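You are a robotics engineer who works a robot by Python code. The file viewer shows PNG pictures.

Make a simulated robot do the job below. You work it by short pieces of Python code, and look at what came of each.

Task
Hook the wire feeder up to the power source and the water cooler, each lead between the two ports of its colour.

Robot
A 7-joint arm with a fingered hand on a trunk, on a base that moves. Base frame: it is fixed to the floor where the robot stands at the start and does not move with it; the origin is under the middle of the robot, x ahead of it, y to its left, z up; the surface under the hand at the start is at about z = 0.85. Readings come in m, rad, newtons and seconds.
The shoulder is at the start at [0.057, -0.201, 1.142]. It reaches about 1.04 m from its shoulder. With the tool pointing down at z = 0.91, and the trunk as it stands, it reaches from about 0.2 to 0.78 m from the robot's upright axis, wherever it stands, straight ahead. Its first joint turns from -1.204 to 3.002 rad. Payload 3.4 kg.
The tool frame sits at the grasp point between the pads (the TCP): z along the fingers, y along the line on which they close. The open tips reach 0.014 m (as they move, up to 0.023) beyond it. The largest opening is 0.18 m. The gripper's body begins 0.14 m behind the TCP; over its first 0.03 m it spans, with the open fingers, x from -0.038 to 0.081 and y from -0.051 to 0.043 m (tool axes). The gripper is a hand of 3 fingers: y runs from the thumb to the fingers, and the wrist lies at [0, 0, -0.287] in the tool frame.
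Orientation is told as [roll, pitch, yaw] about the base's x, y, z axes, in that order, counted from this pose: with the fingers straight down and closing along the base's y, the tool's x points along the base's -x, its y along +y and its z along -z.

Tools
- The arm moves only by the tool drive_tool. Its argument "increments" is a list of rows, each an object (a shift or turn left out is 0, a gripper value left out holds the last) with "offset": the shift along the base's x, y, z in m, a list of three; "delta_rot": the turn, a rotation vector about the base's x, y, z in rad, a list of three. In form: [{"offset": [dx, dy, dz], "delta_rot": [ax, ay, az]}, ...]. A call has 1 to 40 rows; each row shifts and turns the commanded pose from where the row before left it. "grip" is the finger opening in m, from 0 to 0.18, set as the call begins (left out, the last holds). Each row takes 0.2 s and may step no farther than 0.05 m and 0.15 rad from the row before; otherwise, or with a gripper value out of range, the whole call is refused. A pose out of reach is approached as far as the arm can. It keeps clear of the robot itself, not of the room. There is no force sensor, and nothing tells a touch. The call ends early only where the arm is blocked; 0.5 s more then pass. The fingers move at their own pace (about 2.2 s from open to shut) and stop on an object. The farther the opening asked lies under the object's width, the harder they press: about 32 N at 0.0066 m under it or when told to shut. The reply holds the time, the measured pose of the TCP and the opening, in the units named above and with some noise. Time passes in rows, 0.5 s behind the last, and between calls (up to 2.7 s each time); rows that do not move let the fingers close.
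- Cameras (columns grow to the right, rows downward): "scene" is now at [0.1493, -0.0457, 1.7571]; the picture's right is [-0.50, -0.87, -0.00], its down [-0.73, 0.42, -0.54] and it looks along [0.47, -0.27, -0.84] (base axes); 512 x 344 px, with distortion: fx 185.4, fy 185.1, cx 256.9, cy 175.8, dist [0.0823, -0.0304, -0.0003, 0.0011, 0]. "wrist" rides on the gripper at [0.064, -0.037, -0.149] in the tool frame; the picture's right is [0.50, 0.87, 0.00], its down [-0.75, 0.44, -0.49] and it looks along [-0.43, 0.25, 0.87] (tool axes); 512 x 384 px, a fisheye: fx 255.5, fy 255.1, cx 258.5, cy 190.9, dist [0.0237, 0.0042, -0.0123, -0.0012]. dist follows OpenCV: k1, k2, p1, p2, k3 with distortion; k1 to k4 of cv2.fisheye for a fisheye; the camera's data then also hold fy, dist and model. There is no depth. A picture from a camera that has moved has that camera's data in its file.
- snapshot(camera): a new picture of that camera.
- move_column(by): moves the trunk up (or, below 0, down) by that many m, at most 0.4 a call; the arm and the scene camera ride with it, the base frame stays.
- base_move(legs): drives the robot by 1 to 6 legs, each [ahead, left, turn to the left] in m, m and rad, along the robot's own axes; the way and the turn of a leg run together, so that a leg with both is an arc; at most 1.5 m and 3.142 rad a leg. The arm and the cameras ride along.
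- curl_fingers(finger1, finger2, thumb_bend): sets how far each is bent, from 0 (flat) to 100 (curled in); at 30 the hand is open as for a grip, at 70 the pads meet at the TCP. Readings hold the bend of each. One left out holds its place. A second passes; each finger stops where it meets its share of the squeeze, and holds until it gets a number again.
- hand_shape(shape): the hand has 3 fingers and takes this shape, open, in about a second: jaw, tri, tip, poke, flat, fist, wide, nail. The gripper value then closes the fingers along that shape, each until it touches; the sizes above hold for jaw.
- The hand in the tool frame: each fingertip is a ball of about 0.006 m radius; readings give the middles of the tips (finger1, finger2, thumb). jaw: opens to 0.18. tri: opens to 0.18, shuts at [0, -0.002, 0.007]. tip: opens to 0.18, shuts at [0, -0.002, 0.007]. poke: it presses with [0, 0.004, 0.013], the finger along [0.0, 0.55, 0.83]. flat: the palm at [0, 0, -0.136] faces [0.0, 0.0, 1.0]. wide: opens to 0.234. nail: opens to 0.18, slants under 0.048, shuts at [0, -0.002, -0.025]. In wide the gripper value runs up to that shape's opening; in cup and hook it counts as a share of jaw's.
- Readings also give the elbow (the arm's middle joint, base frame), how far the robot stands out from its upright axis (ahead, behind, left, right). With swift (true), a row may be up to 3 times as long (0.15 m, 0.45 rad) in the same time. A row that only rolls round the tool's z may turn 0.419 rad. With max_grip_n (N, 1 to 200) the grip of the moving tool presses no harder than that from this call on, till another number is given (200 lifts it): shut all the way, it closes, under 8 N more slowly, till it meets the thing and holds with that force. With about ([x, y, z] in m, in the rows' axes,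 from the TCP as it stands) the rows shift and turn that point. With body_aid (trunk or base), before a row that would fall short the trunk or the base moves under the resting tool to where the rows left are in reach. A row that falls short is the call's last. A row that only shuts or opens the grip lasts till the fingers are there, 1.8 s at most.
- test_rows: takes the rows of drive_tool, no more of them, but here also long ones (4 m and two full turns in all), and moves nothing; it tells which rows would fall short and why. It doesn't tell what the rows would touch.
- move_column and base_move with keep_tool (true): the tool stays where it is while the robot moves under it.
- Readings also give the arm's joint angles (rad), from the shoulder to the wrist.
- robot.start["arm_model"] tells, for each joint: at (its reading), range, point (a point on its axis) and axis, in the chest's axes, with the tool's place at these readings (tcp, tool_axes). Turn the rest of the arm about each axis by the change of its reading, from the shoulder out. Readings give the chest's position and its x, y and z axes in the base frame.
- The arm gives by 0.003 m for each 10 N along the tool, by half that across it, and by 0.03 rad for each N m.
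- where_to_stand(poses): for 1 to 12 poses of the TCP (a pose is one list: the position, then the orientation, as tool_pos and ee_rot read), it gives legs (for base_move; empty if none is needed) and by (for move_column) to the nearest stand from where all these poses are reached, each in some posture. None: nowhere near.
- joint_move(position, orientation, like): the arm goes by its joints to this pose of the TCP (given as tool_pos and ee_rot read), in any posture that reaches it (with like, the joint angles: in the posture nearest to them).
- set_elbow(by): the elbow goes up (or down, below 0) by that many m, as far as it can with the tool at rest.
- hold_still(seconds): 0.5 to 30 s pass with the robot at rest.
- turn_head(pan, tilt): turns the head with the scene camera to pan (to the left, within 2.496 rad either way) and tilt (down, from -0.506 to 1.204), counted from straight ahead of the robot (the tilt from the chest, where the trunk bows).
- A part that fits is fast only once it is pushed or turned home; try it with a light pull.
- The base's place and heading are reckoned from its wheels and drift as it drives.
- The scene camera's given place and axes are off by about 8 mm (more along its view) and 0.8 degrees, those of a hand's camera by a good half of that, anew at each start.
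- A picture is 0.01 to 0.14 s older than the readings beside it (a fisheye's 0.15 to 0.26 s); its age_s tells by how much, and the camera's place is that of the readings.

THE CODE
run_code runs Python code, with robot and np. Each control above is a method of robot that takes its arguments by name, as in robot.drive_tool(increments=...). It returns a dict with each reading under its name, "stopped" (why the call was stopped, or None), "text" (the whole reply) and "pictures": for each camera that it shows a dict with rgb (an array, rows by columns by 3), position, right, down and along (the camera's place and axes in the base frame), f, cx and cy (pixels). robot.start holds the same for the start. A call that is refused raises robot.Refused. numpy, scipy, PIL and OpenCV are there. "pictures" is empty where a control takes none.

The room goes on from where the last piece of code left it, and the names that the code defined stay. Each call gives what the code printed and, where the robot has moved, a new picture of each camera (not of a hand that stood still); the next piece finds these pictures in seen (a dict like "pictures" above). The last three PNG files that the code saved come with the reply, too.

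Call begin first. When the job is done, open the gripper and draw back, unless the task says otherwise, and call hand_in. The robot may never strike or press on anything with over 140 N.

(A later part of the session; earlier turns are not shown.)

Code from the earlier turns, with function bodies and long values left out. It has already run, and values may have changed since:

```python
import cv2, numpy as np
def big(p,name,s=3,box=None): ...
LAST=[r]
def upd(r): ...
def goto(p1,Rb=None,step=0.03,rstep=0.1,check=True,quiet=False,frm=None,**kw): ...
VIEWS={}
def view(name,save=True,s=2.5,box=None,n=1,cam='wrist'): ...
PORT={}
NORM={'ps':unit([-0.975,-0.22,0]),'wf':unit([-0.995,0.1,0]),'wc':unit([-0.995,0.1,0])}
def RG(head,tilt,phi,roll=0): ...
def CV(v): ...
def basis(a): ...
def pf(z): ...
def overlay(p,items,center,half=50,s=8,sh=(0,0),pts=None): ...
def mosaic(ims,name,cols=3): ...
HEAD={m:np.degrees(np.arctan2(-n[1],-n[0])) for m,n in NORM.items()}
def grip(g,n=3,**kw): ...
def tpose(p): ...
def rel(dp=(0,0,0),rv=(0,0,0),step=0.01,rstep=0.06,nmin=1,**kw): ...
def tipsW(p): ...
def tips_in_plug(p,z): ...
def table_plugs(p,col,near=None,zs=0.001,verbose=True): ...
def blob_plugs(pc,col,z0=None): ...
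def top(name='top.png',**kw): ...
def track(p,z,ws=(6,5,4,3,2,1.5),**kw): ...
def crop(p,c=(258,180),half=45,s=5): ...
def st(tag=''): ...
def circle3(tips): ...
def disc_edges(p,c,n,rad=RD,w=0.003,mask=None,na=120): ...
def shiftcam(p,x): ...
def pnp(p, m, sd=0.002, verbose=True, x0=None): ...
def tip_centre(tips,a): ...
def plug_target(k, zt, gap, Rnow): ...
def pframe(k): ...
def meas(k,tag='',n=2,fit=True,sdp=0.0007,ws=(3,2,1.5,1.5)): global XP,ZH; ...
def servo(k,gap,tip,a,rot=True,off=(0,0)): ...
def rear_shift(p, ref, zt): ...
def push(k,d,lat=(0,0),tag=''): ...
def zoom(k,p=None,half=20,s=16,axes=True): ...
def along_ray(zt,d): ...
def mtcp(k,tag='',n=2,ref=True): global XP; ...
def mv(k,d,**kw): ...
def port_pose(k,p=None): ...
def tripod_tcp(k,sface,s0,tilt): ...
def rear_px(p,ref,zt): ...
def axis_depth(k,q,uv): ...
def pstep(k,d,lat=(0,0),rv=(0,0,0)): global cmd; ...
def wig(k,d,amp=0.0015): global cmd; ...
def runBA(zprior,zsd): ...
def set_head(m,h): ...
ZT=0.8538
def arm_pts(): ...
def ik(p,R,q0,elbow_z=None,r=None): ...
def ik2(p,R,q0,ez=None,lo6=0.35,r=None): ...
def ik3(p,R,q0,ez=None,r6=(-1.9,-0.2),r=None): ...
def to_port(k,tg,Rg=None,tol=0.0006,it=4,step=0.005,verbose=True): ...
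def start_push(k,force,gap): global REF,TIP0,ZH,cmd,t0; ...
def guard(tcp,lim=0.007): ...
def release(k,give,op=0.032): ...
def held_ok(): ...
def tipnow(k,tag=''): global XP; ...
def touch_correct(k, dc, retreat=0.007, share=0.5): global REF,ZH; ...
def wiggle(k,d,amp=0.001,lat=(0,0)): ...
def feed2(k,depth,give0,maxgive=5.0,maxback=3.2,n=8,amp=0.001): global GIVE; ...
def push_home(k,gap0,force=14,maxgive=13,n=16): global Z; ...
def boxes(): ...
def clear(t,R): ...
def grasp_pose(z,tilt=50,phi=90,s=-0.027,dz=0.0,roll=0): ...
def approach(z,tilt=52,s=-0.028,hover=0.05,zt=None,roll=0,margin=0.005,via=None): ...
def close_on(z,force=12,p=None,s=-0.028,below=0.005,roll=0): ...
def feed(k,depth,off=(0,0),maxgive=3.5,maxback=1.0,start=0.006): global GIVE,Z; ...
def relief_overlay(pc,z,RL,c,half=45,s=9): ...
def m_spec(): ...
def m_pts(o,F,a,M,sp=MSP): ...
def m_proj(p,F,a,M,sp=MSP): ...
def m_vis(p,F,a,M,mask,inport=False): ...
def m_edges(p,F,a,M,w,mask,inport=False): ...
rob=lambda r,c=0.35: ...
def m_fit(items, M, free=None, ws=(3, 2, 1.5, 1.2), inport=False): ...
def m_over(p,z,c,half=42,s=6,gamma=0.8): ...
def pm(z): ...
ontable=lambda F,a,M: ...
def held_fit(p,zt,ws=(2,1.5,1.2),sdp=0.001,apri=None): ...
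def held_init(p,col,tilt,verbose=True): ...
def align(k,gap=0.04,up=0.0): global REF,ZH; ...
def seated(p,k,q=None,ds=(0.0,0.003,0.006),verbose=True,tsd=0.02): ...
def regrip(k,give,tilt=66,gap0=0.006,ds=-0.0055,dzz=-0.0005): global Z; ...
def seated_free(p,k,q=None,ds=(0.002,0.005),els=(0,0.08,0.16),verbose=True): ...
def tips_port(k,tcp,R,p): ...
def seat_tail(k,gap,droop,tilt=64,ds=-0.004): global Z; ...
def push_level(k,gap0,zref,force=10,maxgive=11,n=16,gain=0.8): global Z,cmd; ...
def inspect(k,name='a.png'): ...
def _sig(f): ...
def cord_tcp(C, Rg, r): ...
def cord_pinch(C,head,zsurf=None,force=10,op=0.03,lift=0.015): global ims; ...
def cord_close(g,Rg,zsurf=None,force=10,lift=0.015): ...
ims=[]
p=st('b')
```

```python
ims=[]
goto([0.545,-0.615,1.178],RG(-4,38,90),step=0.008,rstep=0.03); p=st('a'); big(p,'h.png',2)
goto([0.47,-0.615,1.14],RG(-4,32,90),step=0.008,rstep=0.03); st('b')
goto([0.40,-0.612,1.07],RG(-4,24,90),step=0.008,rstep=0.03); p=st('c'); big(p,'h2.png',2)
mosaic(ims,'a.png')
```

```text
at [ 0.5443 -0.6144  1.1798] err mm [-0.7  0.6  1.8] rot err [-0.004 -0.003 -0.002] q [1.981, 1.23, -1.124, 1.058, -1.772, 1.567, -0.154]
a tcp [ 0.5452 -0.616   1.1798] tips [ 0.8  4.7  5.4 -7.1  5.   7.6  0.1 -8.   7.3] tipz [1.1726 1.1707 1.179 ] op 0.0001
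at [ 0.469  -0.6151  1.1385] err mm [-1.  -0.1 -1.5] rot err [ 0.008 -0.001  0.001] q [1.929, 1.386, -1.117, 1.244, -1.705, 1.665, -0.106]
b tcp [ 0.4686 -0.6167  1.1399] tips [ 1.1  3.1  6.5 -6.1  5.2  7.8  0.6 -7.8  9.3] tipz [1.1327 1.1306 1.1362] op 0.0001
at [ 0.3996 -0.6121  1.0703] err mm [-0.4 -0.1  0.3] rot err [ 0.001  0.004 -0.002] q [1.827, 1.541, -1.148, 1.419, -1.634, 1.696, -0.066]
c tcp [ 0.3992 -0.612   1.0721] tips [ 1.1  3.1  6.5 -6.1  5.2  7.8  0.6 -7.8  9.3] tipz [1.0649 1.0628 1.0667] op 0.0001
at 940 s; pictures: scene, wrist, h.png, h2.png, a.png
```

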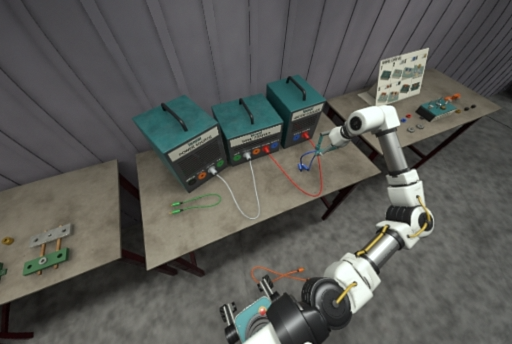

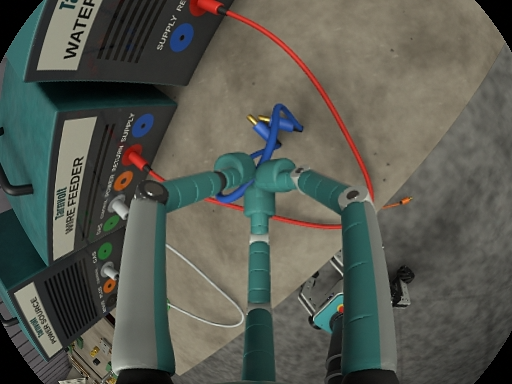

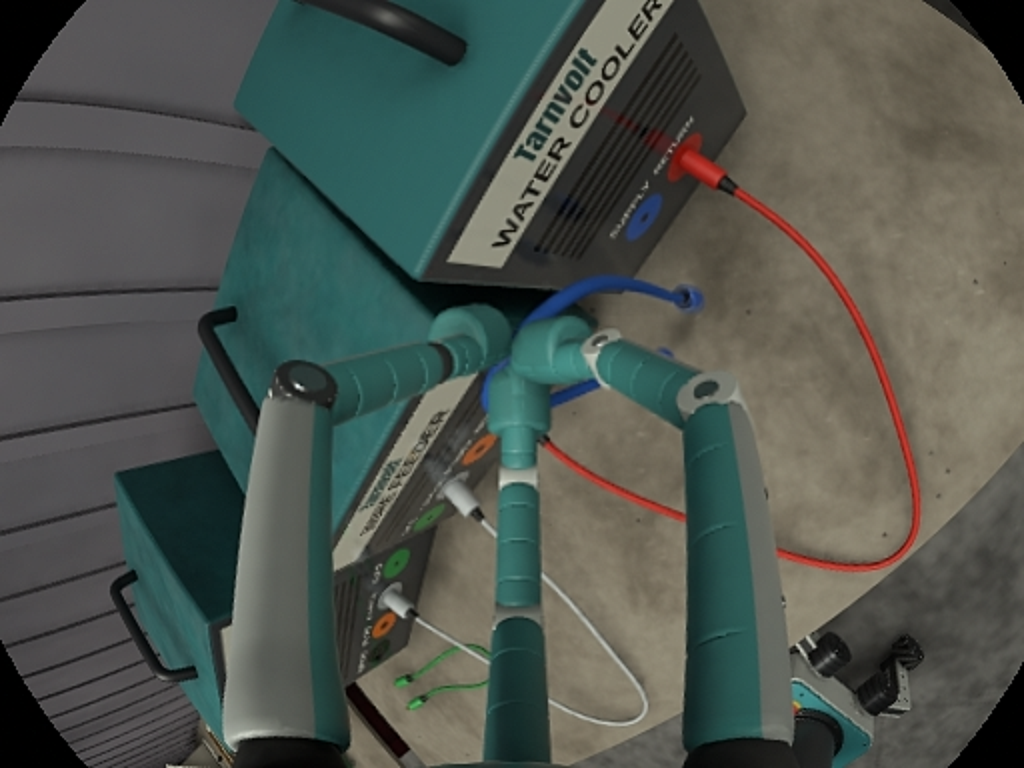

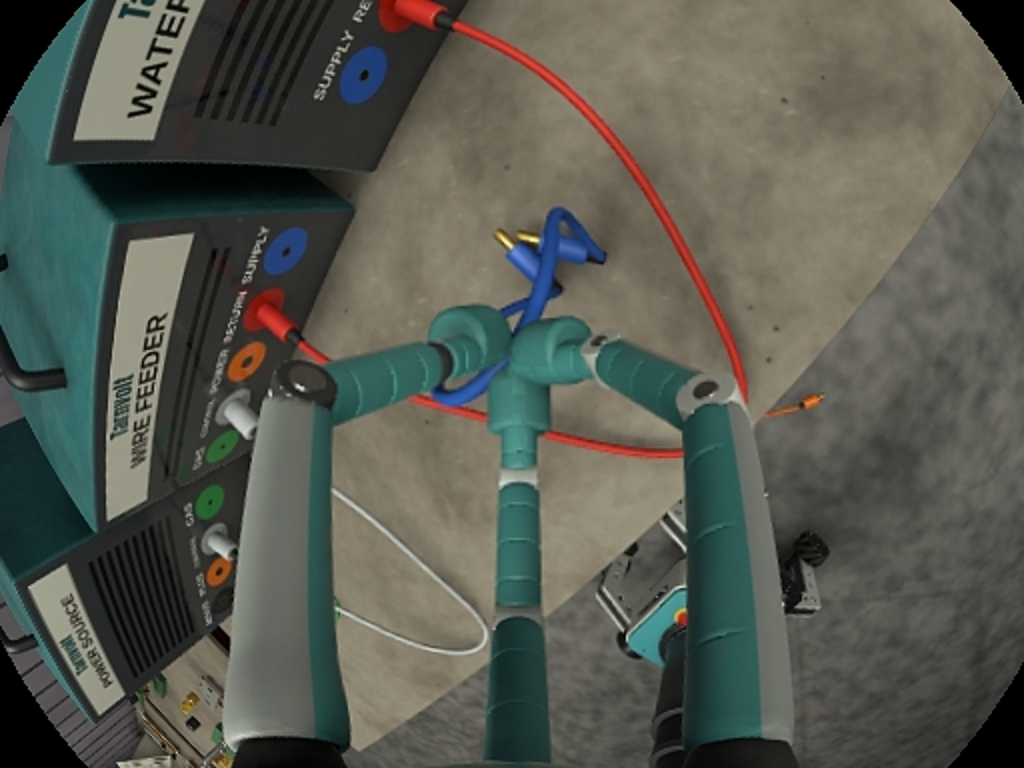

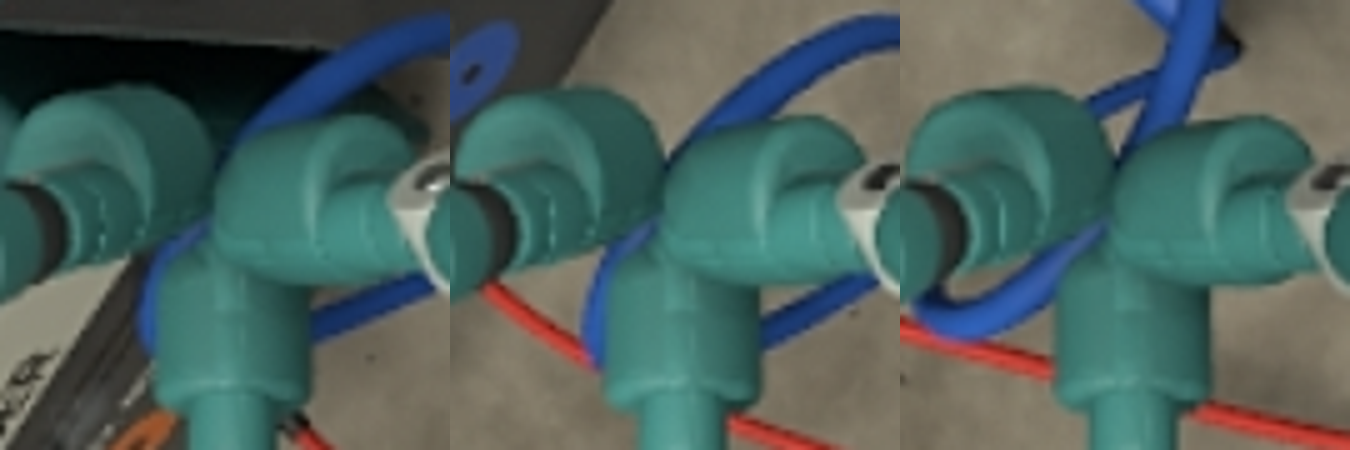

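```python
ims=[]
goto([0.335,-0.612,0.97],RG(-4,12,90),step=0.008,rstep=0.03); p=st('a'); big(p,'h.png',2)
goto([0.30,-0.61,0.89],RG(-4,3,90),step=0.008,rstep=0.03); p=st('b'); big(p,'h2.png',2)
```

```text
at [ 0.3361 -0.6113  0.9693] err mm [ 1.1  0.7 -0.7] rot err [-0.003 -0.007  0.005] q [1.676, 1.662, -1.239, 1.529, -1.574, 1.658, -0.07]
a tcp [ 0.3357 -0.6119  0.9711] tips [ 0.   2.6  6.2 -6.1  5.2  7.8  0.3 -6.4  8.1] tipz [0.9645 0.9623 0.9646] op 0.0001
at [ 0.2993 -0.6101  0.8904] err mm [-0.7 -0.1  0.4] rot err [-0.003 -0.     0.004] q [1.552, 1.677, -1.323, 1.538, -1.562, 1.618, -0.072]
b tcp [ 0.2984 -0.6108  0.8912] tips [-1.   2.9  4.4 -6.1  5.2  7.8  0.3 -6.4  8.1] tipz [0.8867 0.8832 0.8835] op 0.0001
at 948 s; pictures: scene, wrist, h.png, h2.png
```

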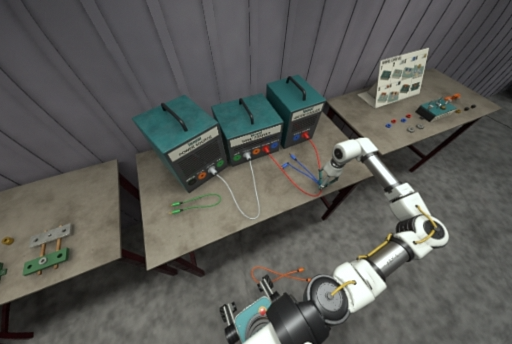

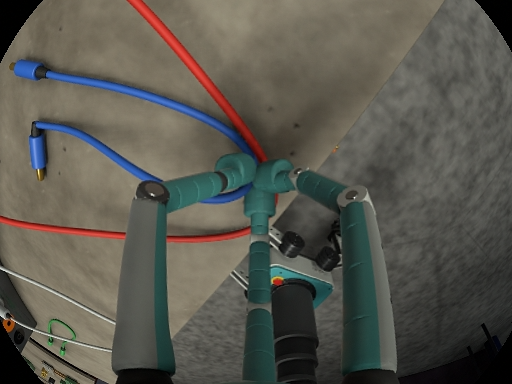

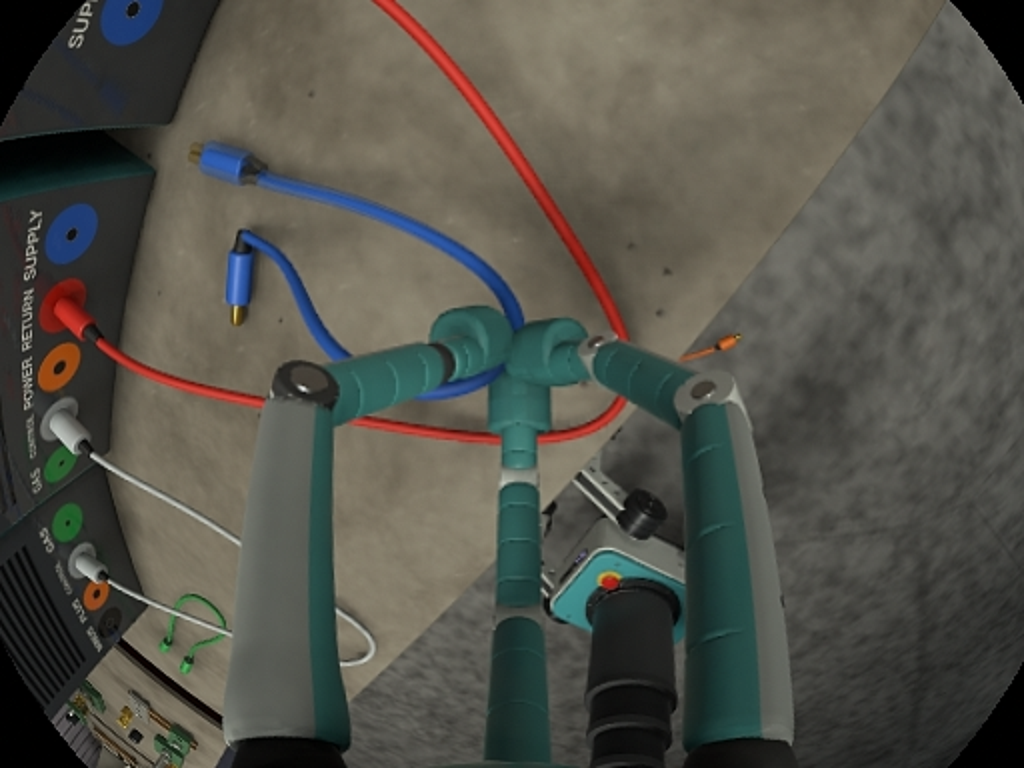

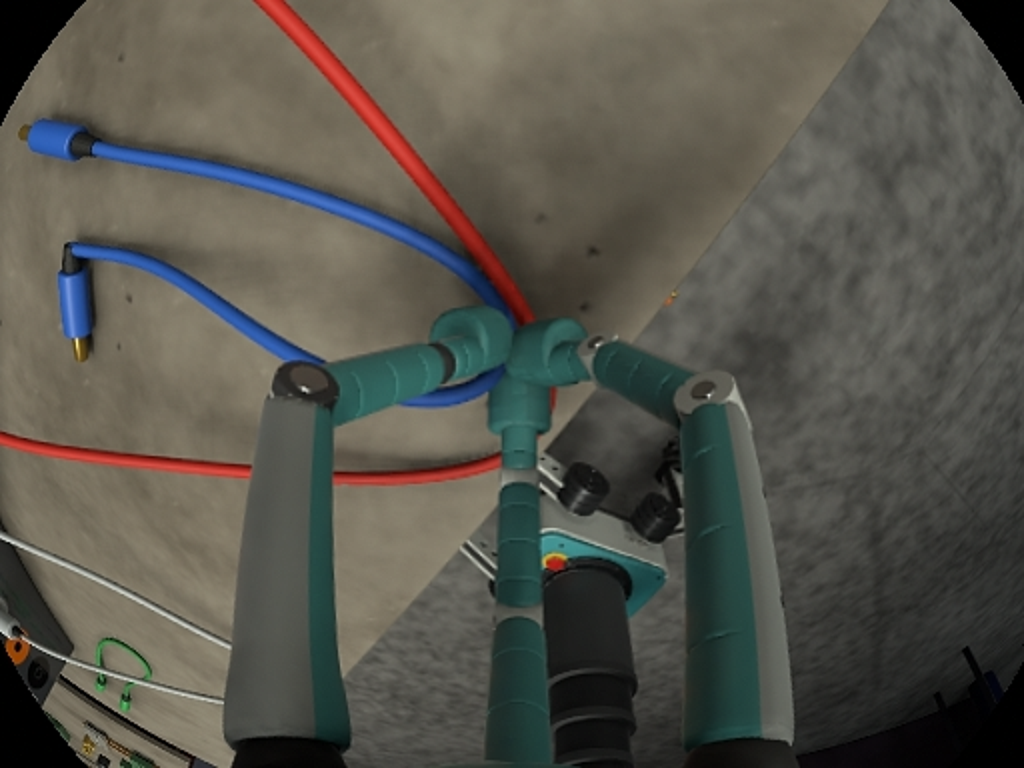

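```python
rel([0.0,0.012,-0.012],step=0.004); grip(0.025,max_grip_n=8); rel([0,0,0.06],step=0.008); grip(0.04)
goto([0.46,-0.60,0.95],RG(0,35,90),step=0.02,rstep=0.07)
p=view('b2',True,n=2); zs=table_plugs(p,'blue',zs=0.0003); top('top.png')
```

```text
at [ 0.458  -0.6018  0.9495] err mm [-2.  -1.8 -0.5] rot err [ 0.003  0.005 -0.008] q [1.508, 1.648, -1.269, 1.534, -1.497, 1.075, -0.117]
blue F=[ 0.5607 -0.6457  0.8624] head=4.9 elev=-2.4 D=[ 8.79 35.54  4.3  17.83] rms=0.26 n=58 sd=[0.27 0.08 0.3 ],[0.2 0.8]
blue F=[ 0.5183 -0.5103  0.8625] head=99.7 elev=-1.1 D=[ 8.79 35.54  4.3  17.83] rms=0.27 n=55 sd=[0.18 0.27 0.3 ],[0.6 0.8]
at 958 s; pictures: scene, wrist, b2.png, top.png
```

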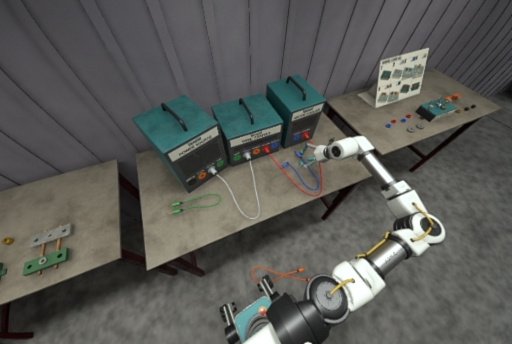

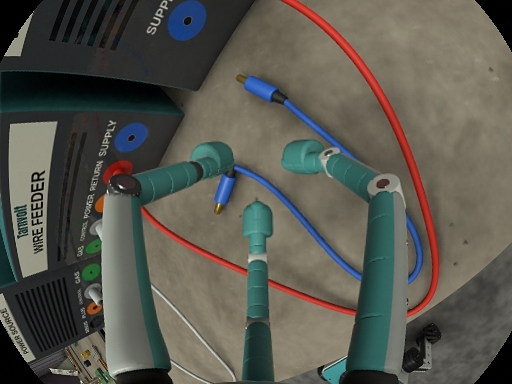

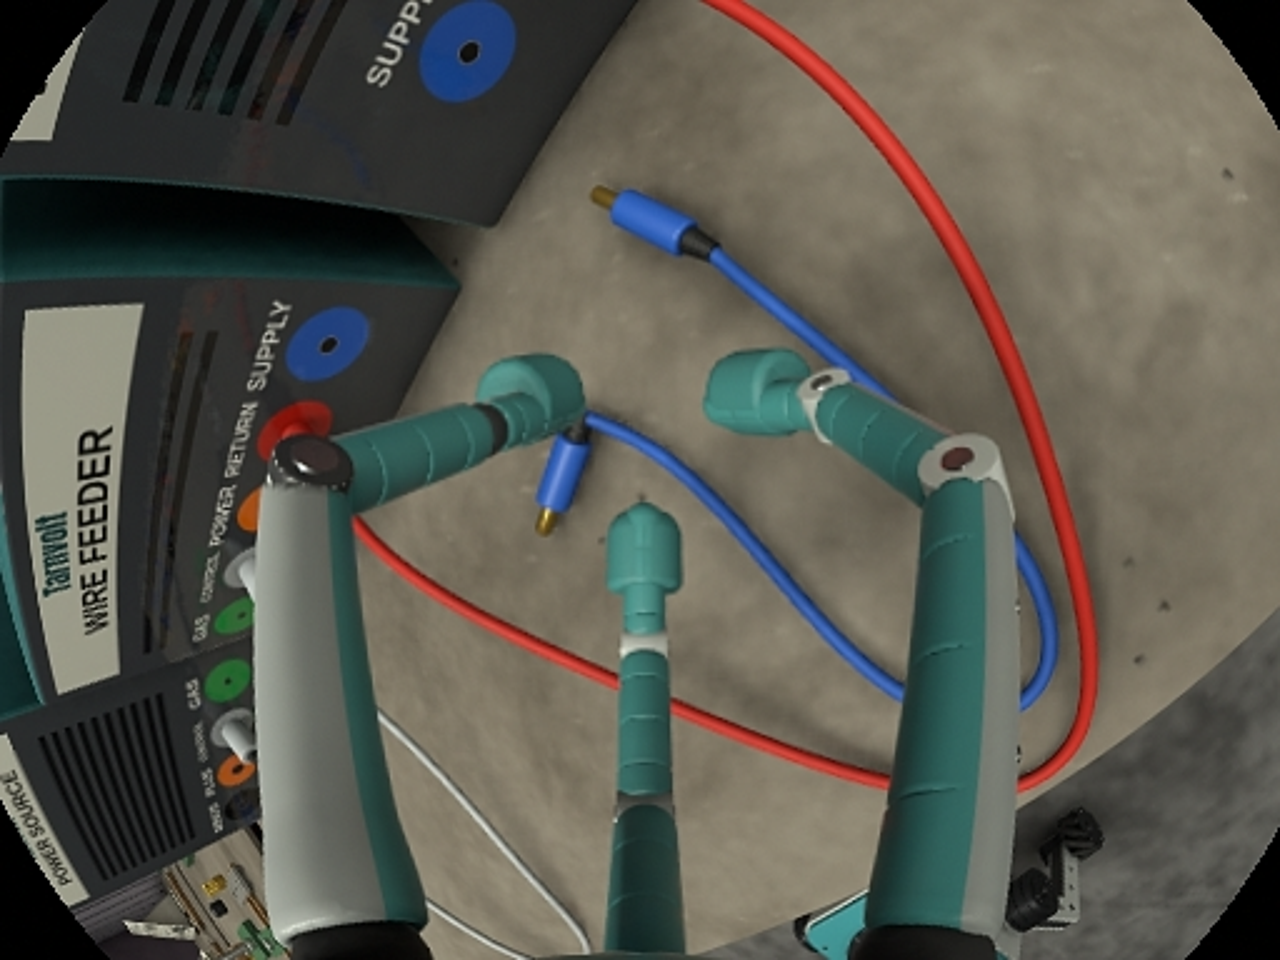

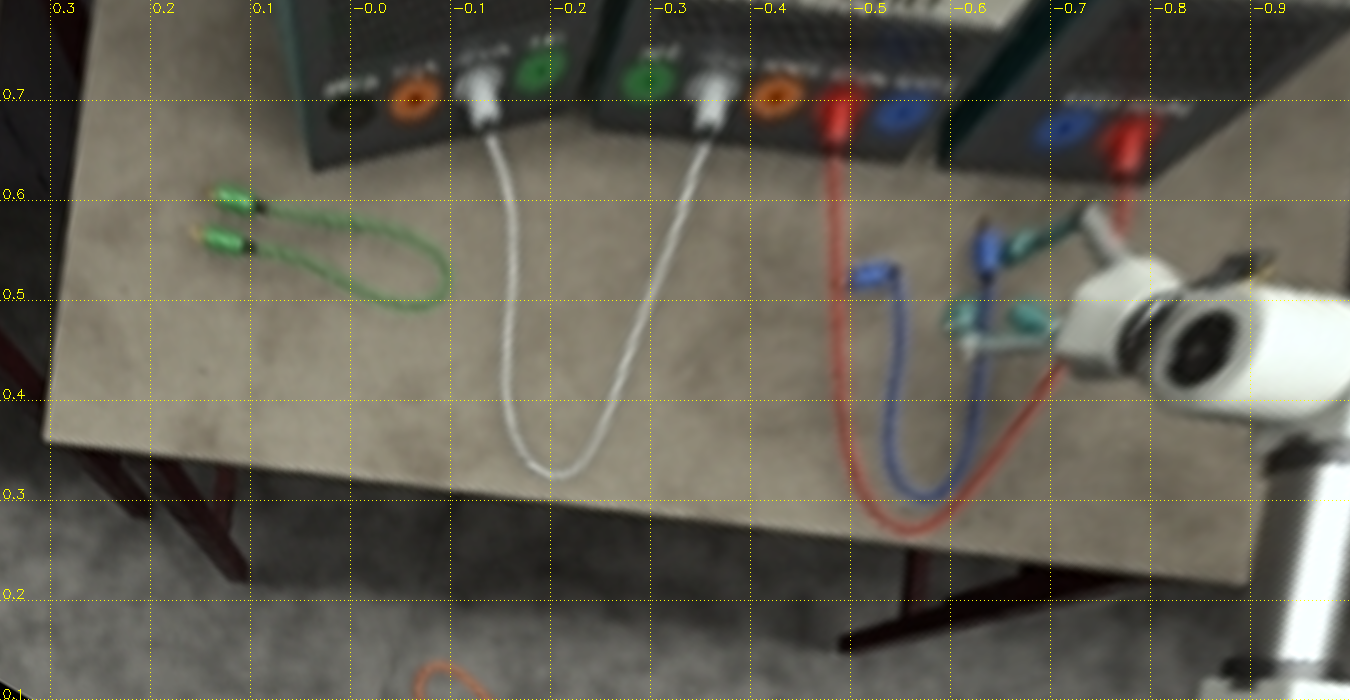

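```python
print(LAST[0]['elbow'])
K='wc_blue'
for ez in (1.0,1.05,1.1,1.15,1.2):
    q=LAST[0]['joint angles']; o=[]
    for t,R in [((0.535,-0.648,0.875),RG(5,52,90)),(PORT[K]+NORM['wc']*0.05,RG(-4.5,56,90)),(PORT[K]+NORM['wc']*0.05,RG(-4.5,66,90))]:
        q,e,pts=ik2(np.array(t),R,q,ez=ez,lo6=0.1); o.append((np.round(q,2).tolist(),round(e,2)))
    print(ez,o)
```

```text
[-0.0616, -0.5859, 1.1472]
1.0 [([0.17, 1.19, 0.21, 1.24, -1.53, 0.88, -0.63], np.float64(0.0)), ([0.41, 1.16, 0.13, 1.22, -1.78, 0.87, -0.39], np.float64(0.0)), ([0.17, 1.19, 0.16, 1.27, -1.53, 0.55, -0.51], np.float64(0.0))]
1.05 [([0.08, 1.34, 0.05, 1.25, -1.28, 0.71, -0.66], np.float64(0.0)), ([0.42, 1.32, -0.13, 1.22, -1.55, 0.7, -0.37], np.float64(0.0)), ([0.12, 1.35, -0.03, 1.28, -1.26, 0.37, -0.57], np.float64(0.0))]
1.1 [([0.04, 1.49, -0.14, 1.28, -0.98, 0.54, -0.77], np.float64(0.0)), ([0.72, 1.46, -0.67, 1.22, -1.3, 0.53, -0.41], np.float64(0.0)), ([0.21, 1.5, -0.37, 1.33, -0.76, 0.18, -0.87], np.float64(0.0))]
1.15 [([2.26, 1.56, -2.49, 1.3, -0.77, 0.45, -0.88], np.float64(0.01)), ([2.31, 1.48, -2.49, 1.25, -0.96, 0.37, -0.55], np.float64(0.0)), ([0.62, 1.55, -0.87, 1.39, -0.42, 0.1, -1.14], np.float64(0.05))]
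1.2 [([2.26, 1.56, -2.49, 1.3, -0.77, 0.46, -0.88], np.float64(0.03)), ([2.31, 1.48, -2.49, 1.25, -0.96, 0.37, -0.55], np.float64(0.02)), ([0.74, 1.55, -0.99, 1.39, -0.42, 0.1, -1.14], np.float64(0.11))]
at 958 s; pictures: none, as the robot has not moved
```

```python
upd(robot.set_elbow(by=-0.13)); print(LAST[0]['elbow'],LAST[0]['joint angles'])
z=zs[0]
p,z=approach(z,tilt=52,s=-0.027); print(LAST[0]['elbow'])
mosaic([overlay(CV(p),[z],(258,178),45,6)],'a.png')
```

```text
[-0.0621, -0.5869, 1.1282] [1.552, 1.663, -1.234, 1.546, -1.497, 1.126, -0.115]
clearance (np.float64(0.02), ('table', 5)) (np.float64(0.07), ('table', 5))
hover F=[ 0.5622 -0.6475  0.8623] head=6.5 elev=-3.6 D=[ 8.79 35.54  4.3  17.83] rms=0.24 n=42 sd=[0.26 0.17 0.29],[0.3 0.6]
down  F=[ 0.5625 -0.6475  0.8625] head=6.8 elev=-1.5 D=[ 8.79 35.54  4.3  17.83] rms=0.19 n=34 sd=[0.33 0.2  0.28],[0.4 0.7]
[-28.  -17.6   1.  -28.1  15.8   0.4 -10.6  -1.5  24.6] [0.8642 0.8637 0.8874] [1.33, 1.576, -1.524, 1.3, -0.778, 0.496, -0.906]
[-0.033, -0.5874, 1.1239]
at 968 s; pictures: scene, wrist, a.png
```

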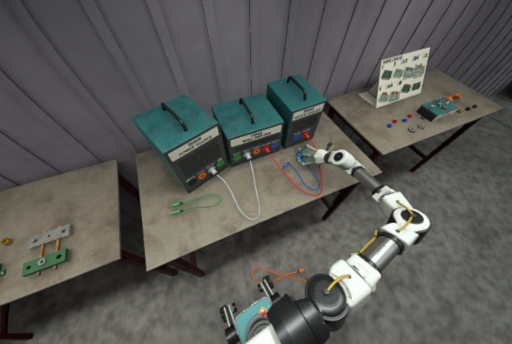

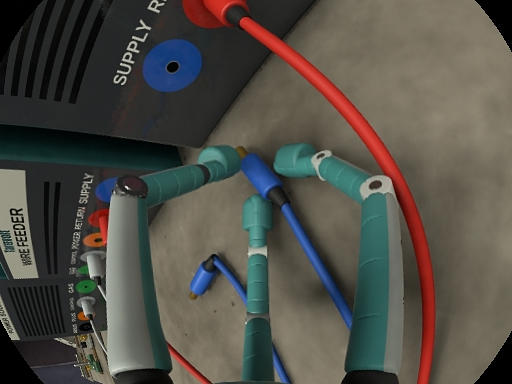

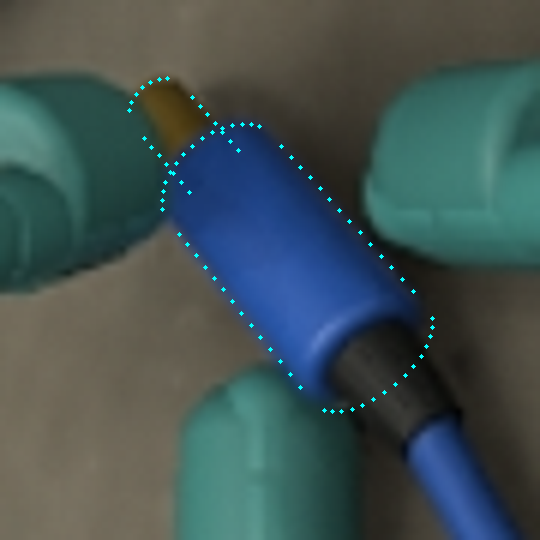

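```python
rel([-0.01,0,0.07],step=0.015)
upd(robot.set_elbow(by=-0.10)); print(LAST[0]['elbow'],LAST[0]['joint angles'],LAST[0]['text'][:300])
if LAST[0]['elbow'][2]>1.07:
    goto([0.52,-0.45,0.99],RG(0,38,90),step=0.025,rstep=0.07)
    upd(robot.set_elbow(by=-0.13)); print(LAST[0]['elbow'],LAST[0]['joint angles'])
    goto([0.52,-0.645,0.96],RG(5,52,90),step=0.025,rstep=0.07); print(LAST[0]['elbow'])
```

```text
[-0.0487, -0.5852, 1.1298] [1.442, 1.632, -1.396, 1.335, -1.012, 0.681, -0.689] time: 972.0
tool_pos: [0.525, -0.6504, 0.9449]
ee_rot: [-0.905, 0.001, 1.688]
opening: 0.0282
shape: tri
bend: [64.0, 64.0, 64.0]
fingertips: [[0.0165, 0.0096, 0.0068], [-0.0169, 0.0101, 0.007], [0.0004, -0.0197, 0.0066]]
joint angles: [1.442, 1.632, -1.396, 1.335, -1.012, 0.681, -0.689]
elbow: [-0.
at [ 0.5196 -0.45    0.9874] err mm [-0.4  0.  -2.6] rot err [ 0.     0.002 -0.003] q [1.567, 1.429, -1.152, 1.74, -1.754, 1.222, 0.319]
[0.0661, -0.5477, 1.0148] [0.778, 1.112, -0.047, 1.759, -2.039, 1.592, 0.185]
at [ 0.5187 -0.6452  0.9587] err mm [-1.3 -0.2 -1.3] rot err [-0.002  0.     0.004] q [0.295, 1.091, 0.461, 1.347, -1.794, 1.213, -0.529]
[-0.0068, -0.5489, 0.982]
at 979 s; pictures: scene, wrist
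```

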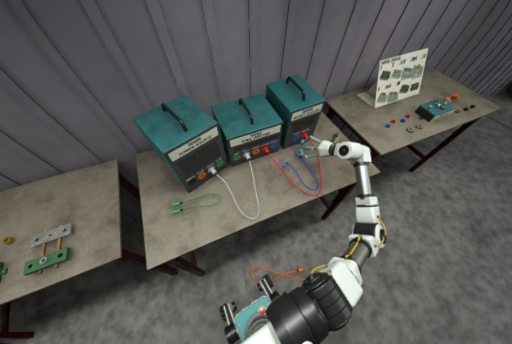

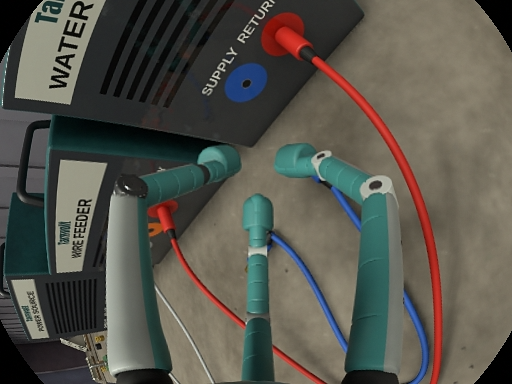

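```python
p,z=approach(z,tilt=52,s=-0.027); print(LAST[0]['elbow'])
ims=[overlay(CV(p),[z],(258,178),45,5)]; close_on(z,s=-0.027)
if held_ok():
    rel([-0.01,0,0.06]); st('up')
    if held_ok():
        goto(PORT[K]+NORM['wc']*0.10+[0,0,0.02],RG(HEAD['wc'],53,90),step=0.012,rstep=0.04)
        p=view('h',False,n=4); z,ZH=held_init(p,'blue',53); ims.append(m_over(CV(p),z,(258,178),45,5))
mosaic(ims,'a.png')
```

```text
clearance (np.float64(0.02), ('table', 5)) (np.float64(0.07), ('table', 5))
hover F=[ 0.562  -0.6467  0.8624] head=6.7 elev=-2.5 D=[ 8.79 35.54  4.3  17.83] rms=0.25 n=41 sd=[0.27 0.18 0.29],[0.3 0.6]
down  F=[ 0.5611 -0.6471  0.8625] head=6.7 elev=-1.5 D=[ 8.79 35.54  4.3  17.83] rms=0.16 n=34 sd=[0.34 0.19 0.28],[0.4 0.7]
[-27.3 -18.2   0.5 -27.4  16.7   0.  -10.   -0.5  24.2] [0.8637 0.8633 0.887 ] [0.293, 0.99, 0.403, 1.236, -1.792, 1.11, -0.695]
[-0.004, -0.5311, 0.9482]
low tcp [ 0.5349 -0.6505  0.8694] tips [ 16.1   9.    7.9 -16.2   9.5   6.7   0.4 -18.5   6.9] tipz [0.8575 0.8578 0.8797] op 0.024
shut tcp [ 0.534  -0.6496  0.8709] tips [ 11.9   5.2   7.  -12.5   6.8   7.5   0.1  -7.5   7.1] tipz [0.8625 0.8609 0.8725] op 0.0109
lift tcp [ 0.5345 -0.6496  0.8788] tips [ 6.9  1.1  8.2 -6.6  0.4  7.   0.   1.1  5.1] tipz [0.8729 0.8742 0.8748] op 0.0001
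HOLD LOOKS WRONG [[ 0.0069  0.0011  0.0082]
 [-0.0066  0.0004  0.007 ]
 [ 0.      0.0011  0.0051]]
at 994 s; pictures: scene, wrist, a.png
```

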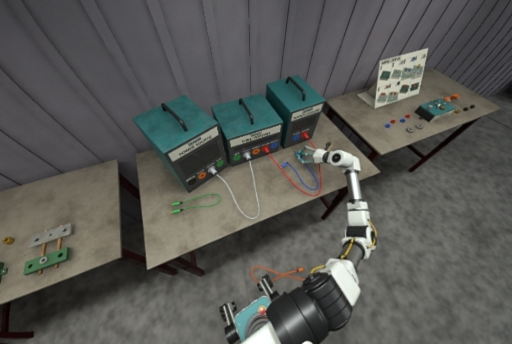

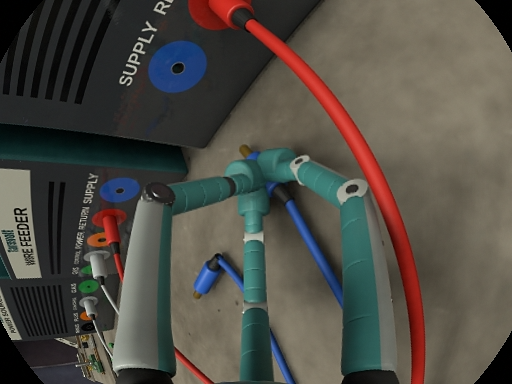

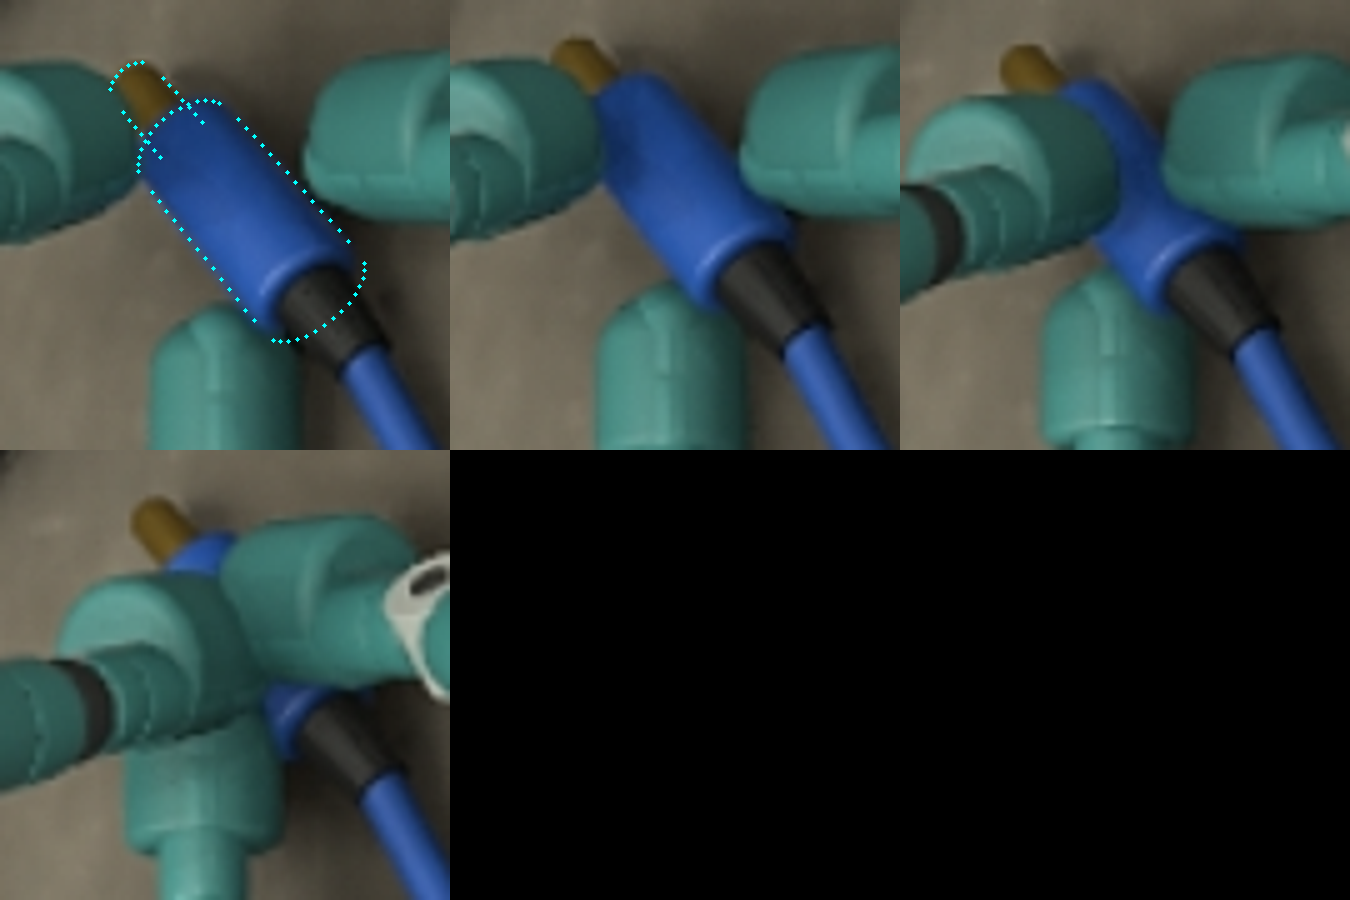

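```python
def close_on2(z,force=12,s=-0.027,zs_=None,f0=5):
    R=z['D'][0]; zs_=ZT if zs_ is None else zs_
    p=VIEWS['h2']; T=tips_in_plug(p,z)[:2].mean(0)/1000; e1,e2=basis(z['a'])
    rel(z['a']*(s-T[0])*0.8-e1*T[1]*0.8)
    grip(2*(R+0.0065)/0.866-0.012,max_grip_n=8)
    zc=zs_+R; want=max(zc-0.0055,zs_+0.0040)
    p=view('_s',False); tz=tipsW(p)[:2,2]; rel([0,0,want+0.0005-tz.mean()],step=0.003)
    grip(2*(R+0.0046)/0.866-0.012,max_grip_n=5)
    p=view('_s',False); tz=tipsW(p)[:2,2]; rel([0,0,want-tz.mean()-0.0012],step=0.003)
    st('low')
    grip(0.0,n=1,max_grip_n=f0); p=st('shut'); tz=tipsW(p)[:2,2]
    if tz.mean()>zc-0.0025:
        rel([0,0,-0.002]); p=st('again'); tz=tipsW(p)[:2,2]
    if tz.mean()>zc-0.0015: print('side tips too high'); return False
    rel([0,0,0.008],step=0.003); st('lift0')
    if not held_ok(): return False
    grip(0.0,max_grip_n=force); st('lift')
    return held_ok()
grip(0.03,max_grip_n=8); rel([0,0,0.03])
p=view('h',False,n=2); z=track(p,z,zfix=(ZT,0.0003,0.02)); print(pf(z))
p,z=approach(z,tilt=52,s=-0.027,hover=0.035)
ims=[overlay(CV(p),[z],(258,178),45,5)]; ok=close_on2(z)
mosaic(ims,'a.png')
```

```text
F=[ 0.5622 -0.6477  0.8625] head=6.7 elev=-1.9 D=[ 8.79 35.54  4.3  17.83] rms=0.20 n=36 sd=[0.28 0.17 0.3 ],[0.4 0.7]
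clearance (np.float64(0.02), ('table', 5)) (np.float64(0.055), ('table', 5))
hover F=[ 0.562  -0.648   0.8624] head=7.4 elev=-2.9 D=[ 8.79 35.54  4.3  17.83] rms=0.25 n=43 sd=[0.26 0.18 0.29],[0.3 0.6]
down  F=[ 0.5631 -0.6486  0.8624] head=6.8 elev=-1.1 D=[ 8.79 35.54  4.3  17.83] rms=0.18 n=37 sd=[0.33 0.19 0.28],[0.4 0.7]
[-25.8 -18.1   0.6 -26.9  17.2   0.3  -9.2   0.7  24.4] [0.8635 0.8632 0.887 ] [0.311, 0.997, 0.391, 1.218, -1.782, 1.117, -0.71]
low tcp [ 0.5357 -0.6513  0.8681] tips [ 13.    6.7   6.9 -14.2   6.4   7.5   0.6 -15.3   6.3] tipz [0.8586 0.8583 0.8762] op 0.0195
shut tcp [ 0.5358 -0.6515  0.868 ] tips [ 13.4   5.9   6.6 -13.5   5.6   7.2  -0.4 -11.8   6.6] tipz [0.8594 0.8591 0.8732] op 0.0154
lift0 tcp [ 0.5354 -0.6514  0.8748] tips [ 12.9   6.9   7.4 -13.    7.3   7.2  -0.1 -10.1   5.6] tipz [0.8649 0.8646 0.8793] op 0.0152
lift tcp [ 0.5355 -0.6514  0.8747] tips [ 12.5   5.6   7.8 -13.    5.6   7.1   0.6  -9.3   5.4] tipz [0.8655 0.8659 0.8787] op 0.0132
at 1013 s; pictures: scene, wrist, a.png
```

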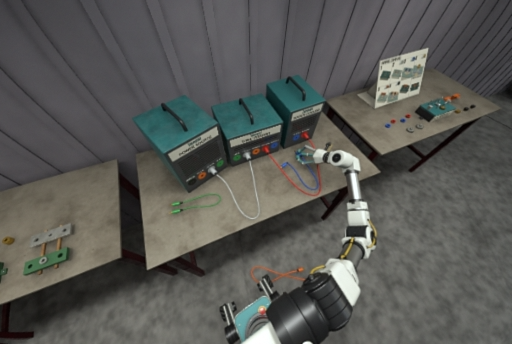

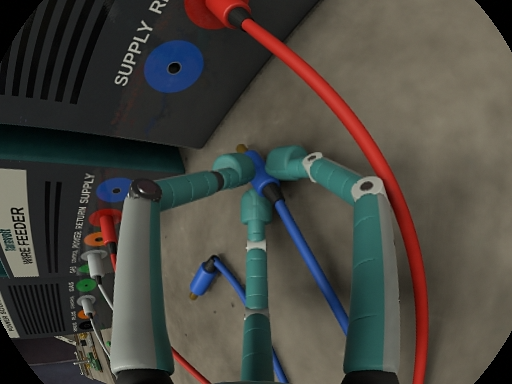

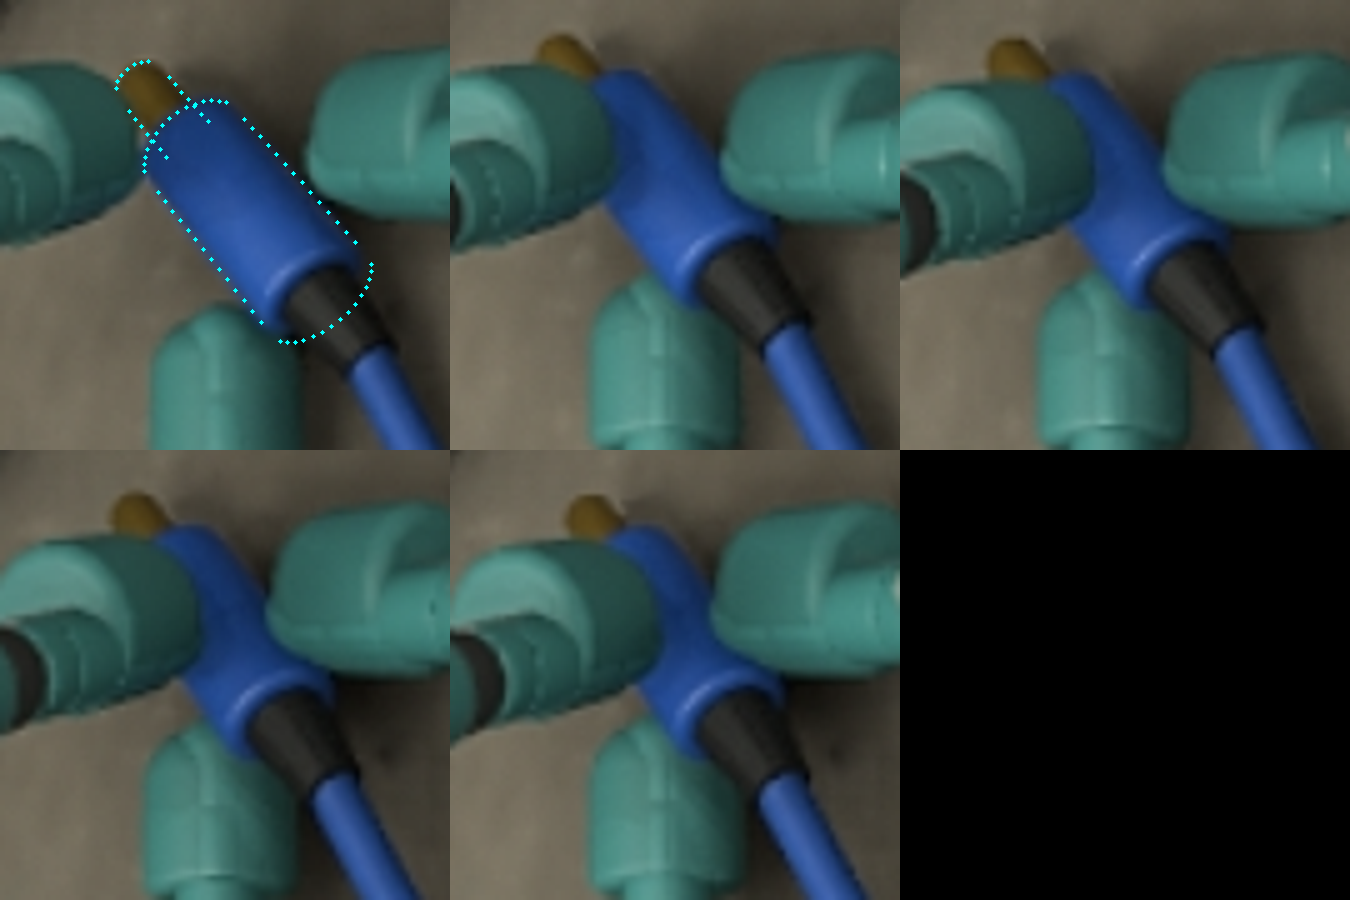

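```python
ims=[]
rel([-0.01,0,0.05]); st('up')
if held_ok():
    goto(PORT[K]+NORM['wc']*0.10+[0,0,0.01],RG(HEAD['wc'],53,90),step=0.012,rstep=0.04)
    p=view('h',False,n=4); z,ZH=held_init(p,'blue',53); ims.append(m_over(CV(p),z,(258,178),45,5)); held_ok()
mosaic(ims,'a.png')
```

```text
up tcp [ 0.5257 -0.6528  0.9249] tips [ 12.5   5.6   7.8 -13.    5.6   7.1   0.6  -9.3   5.4] tipz [0.9157 0.916  0.9289] op 0.0132
at [ 0.5296 -0.669   0.9345] err mm [ 1.6 -0.3 -0. ] rot err [0.    0.001 0.004] q [0.246, 1.07, 0.456, 1.379, -1.923, 1.093, -0.361]
   -0.135 52 0.18 [ 0.0011 -0.0088  0.03  ] [ 0.0219 -0.5184  0.8548]
   -0.135 52 0.18 [ 0.0011 -0.0088  0.03  ] [ 0.0219 -0.5184  0.8548]
   -0.135 52 0.18 [ 0.0011 -0.0088  0.03  ] [ 0.0219 -0.5184  0.8548]
   -0.135 52 0.18 [ 0.0011 -0.0088  0.03  ] [ 0.0219 -0.5184  0.8548]
at 1017 s; pictures: scene, wrist, a.png
```

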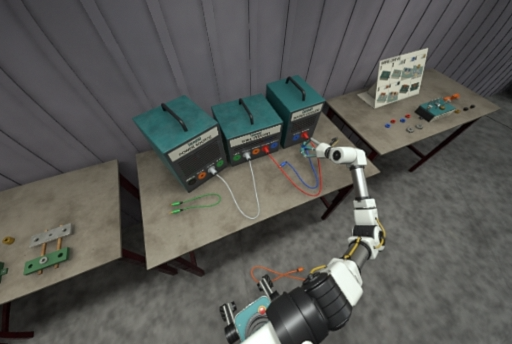

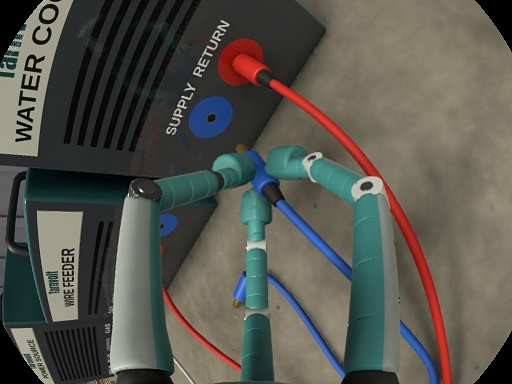

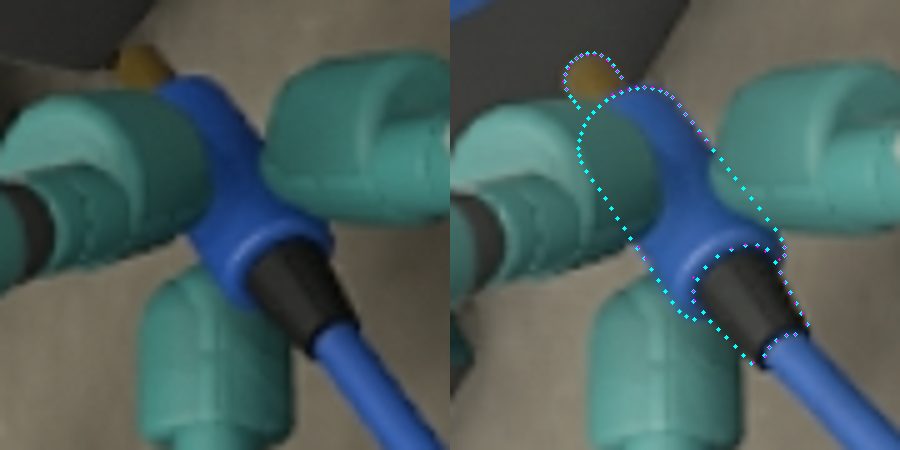

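```python
Z=[align(K,0.04)]
dep=feed(K,0.0065)
mosaic(Z,'a.png',4)
```

```text
align tip [-52.5  -1.4  -2.3] yaw -1.0 el -5.8 [ 0.0012 -0.0089  0.0299] [ 0.021  -0.5173  0.8556] rms 0.18 n 53
again [ 0.0012 -0.0088  0.0298] [ 0.0191 -0.5103  0.8598] tip [ 0.0016 -0.0179  0.0451] was [ 0.0016 -0.0181  0.0452] rms 0.20 n 50 [0.222, 0.998, 0.497, 1.377, -1.899, 0.998, -0.45]
a tip [-41.6   0.2  -1.5] yaw -0.1 el -0.3 back 0.0 across 0.0 m0.99 | tips [ 12   6   8 -13   6   7   1  -9   5]
g tip [-11.7   0.8  -0.1] yaw -0.1 el -0.4 back 0.1 across 0.2 m0.98 | tips [ 12   6   8 -13   6   7   1  -9   5]
g tip [-7.9 -0.3 -0. ] yaw -0.1 el -0.3 back 0.1 across 0.2 m0.98 | tips [ 12   6   8 -13   6   7   1  -9   5]
g tip [-5.8  0.3 -0.4] yaw -0.1 el -0.4 back 0.1 across 0.2 m0.98 | tips [ 12   6   8 -13   6   7   1  -9   5]
0 tip [-4.4 -0.1  0.2] yaw -0.0 el -0.3 back 0.1 across 0.2 m0.98 | tips [ 12   6   8 -13   6   7   0  -8   6]
        depth -4.4 give 0.2
1 tip [-2.5 -0.4  0.2] yaw -0.1 el -0.3 back 0.1 across 0.2 m0.98 | tips [ 12   6   8 -13   6   7   0  -8   6]
        depth -2.5 give -0.2
2 tip [-1.4 -0.2  0.9] yaw -0.1 el -0.4 back 0.5 across 0.5 m0.98 | tips [ 12   6   8 -13   6   7   0  -8   6]
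        depth -1.8 give 0.1
3 tip [-0.9 -0.3  0.3] yaw -0.0 el -0.4 back 2.0 across 0.8 m0.98 | tips [ 12   7   6 -13   6   7   1  -6   5]
        depth -2.8 give 1.1
at 1030 s; pictures: scene, wrist, a.png
```

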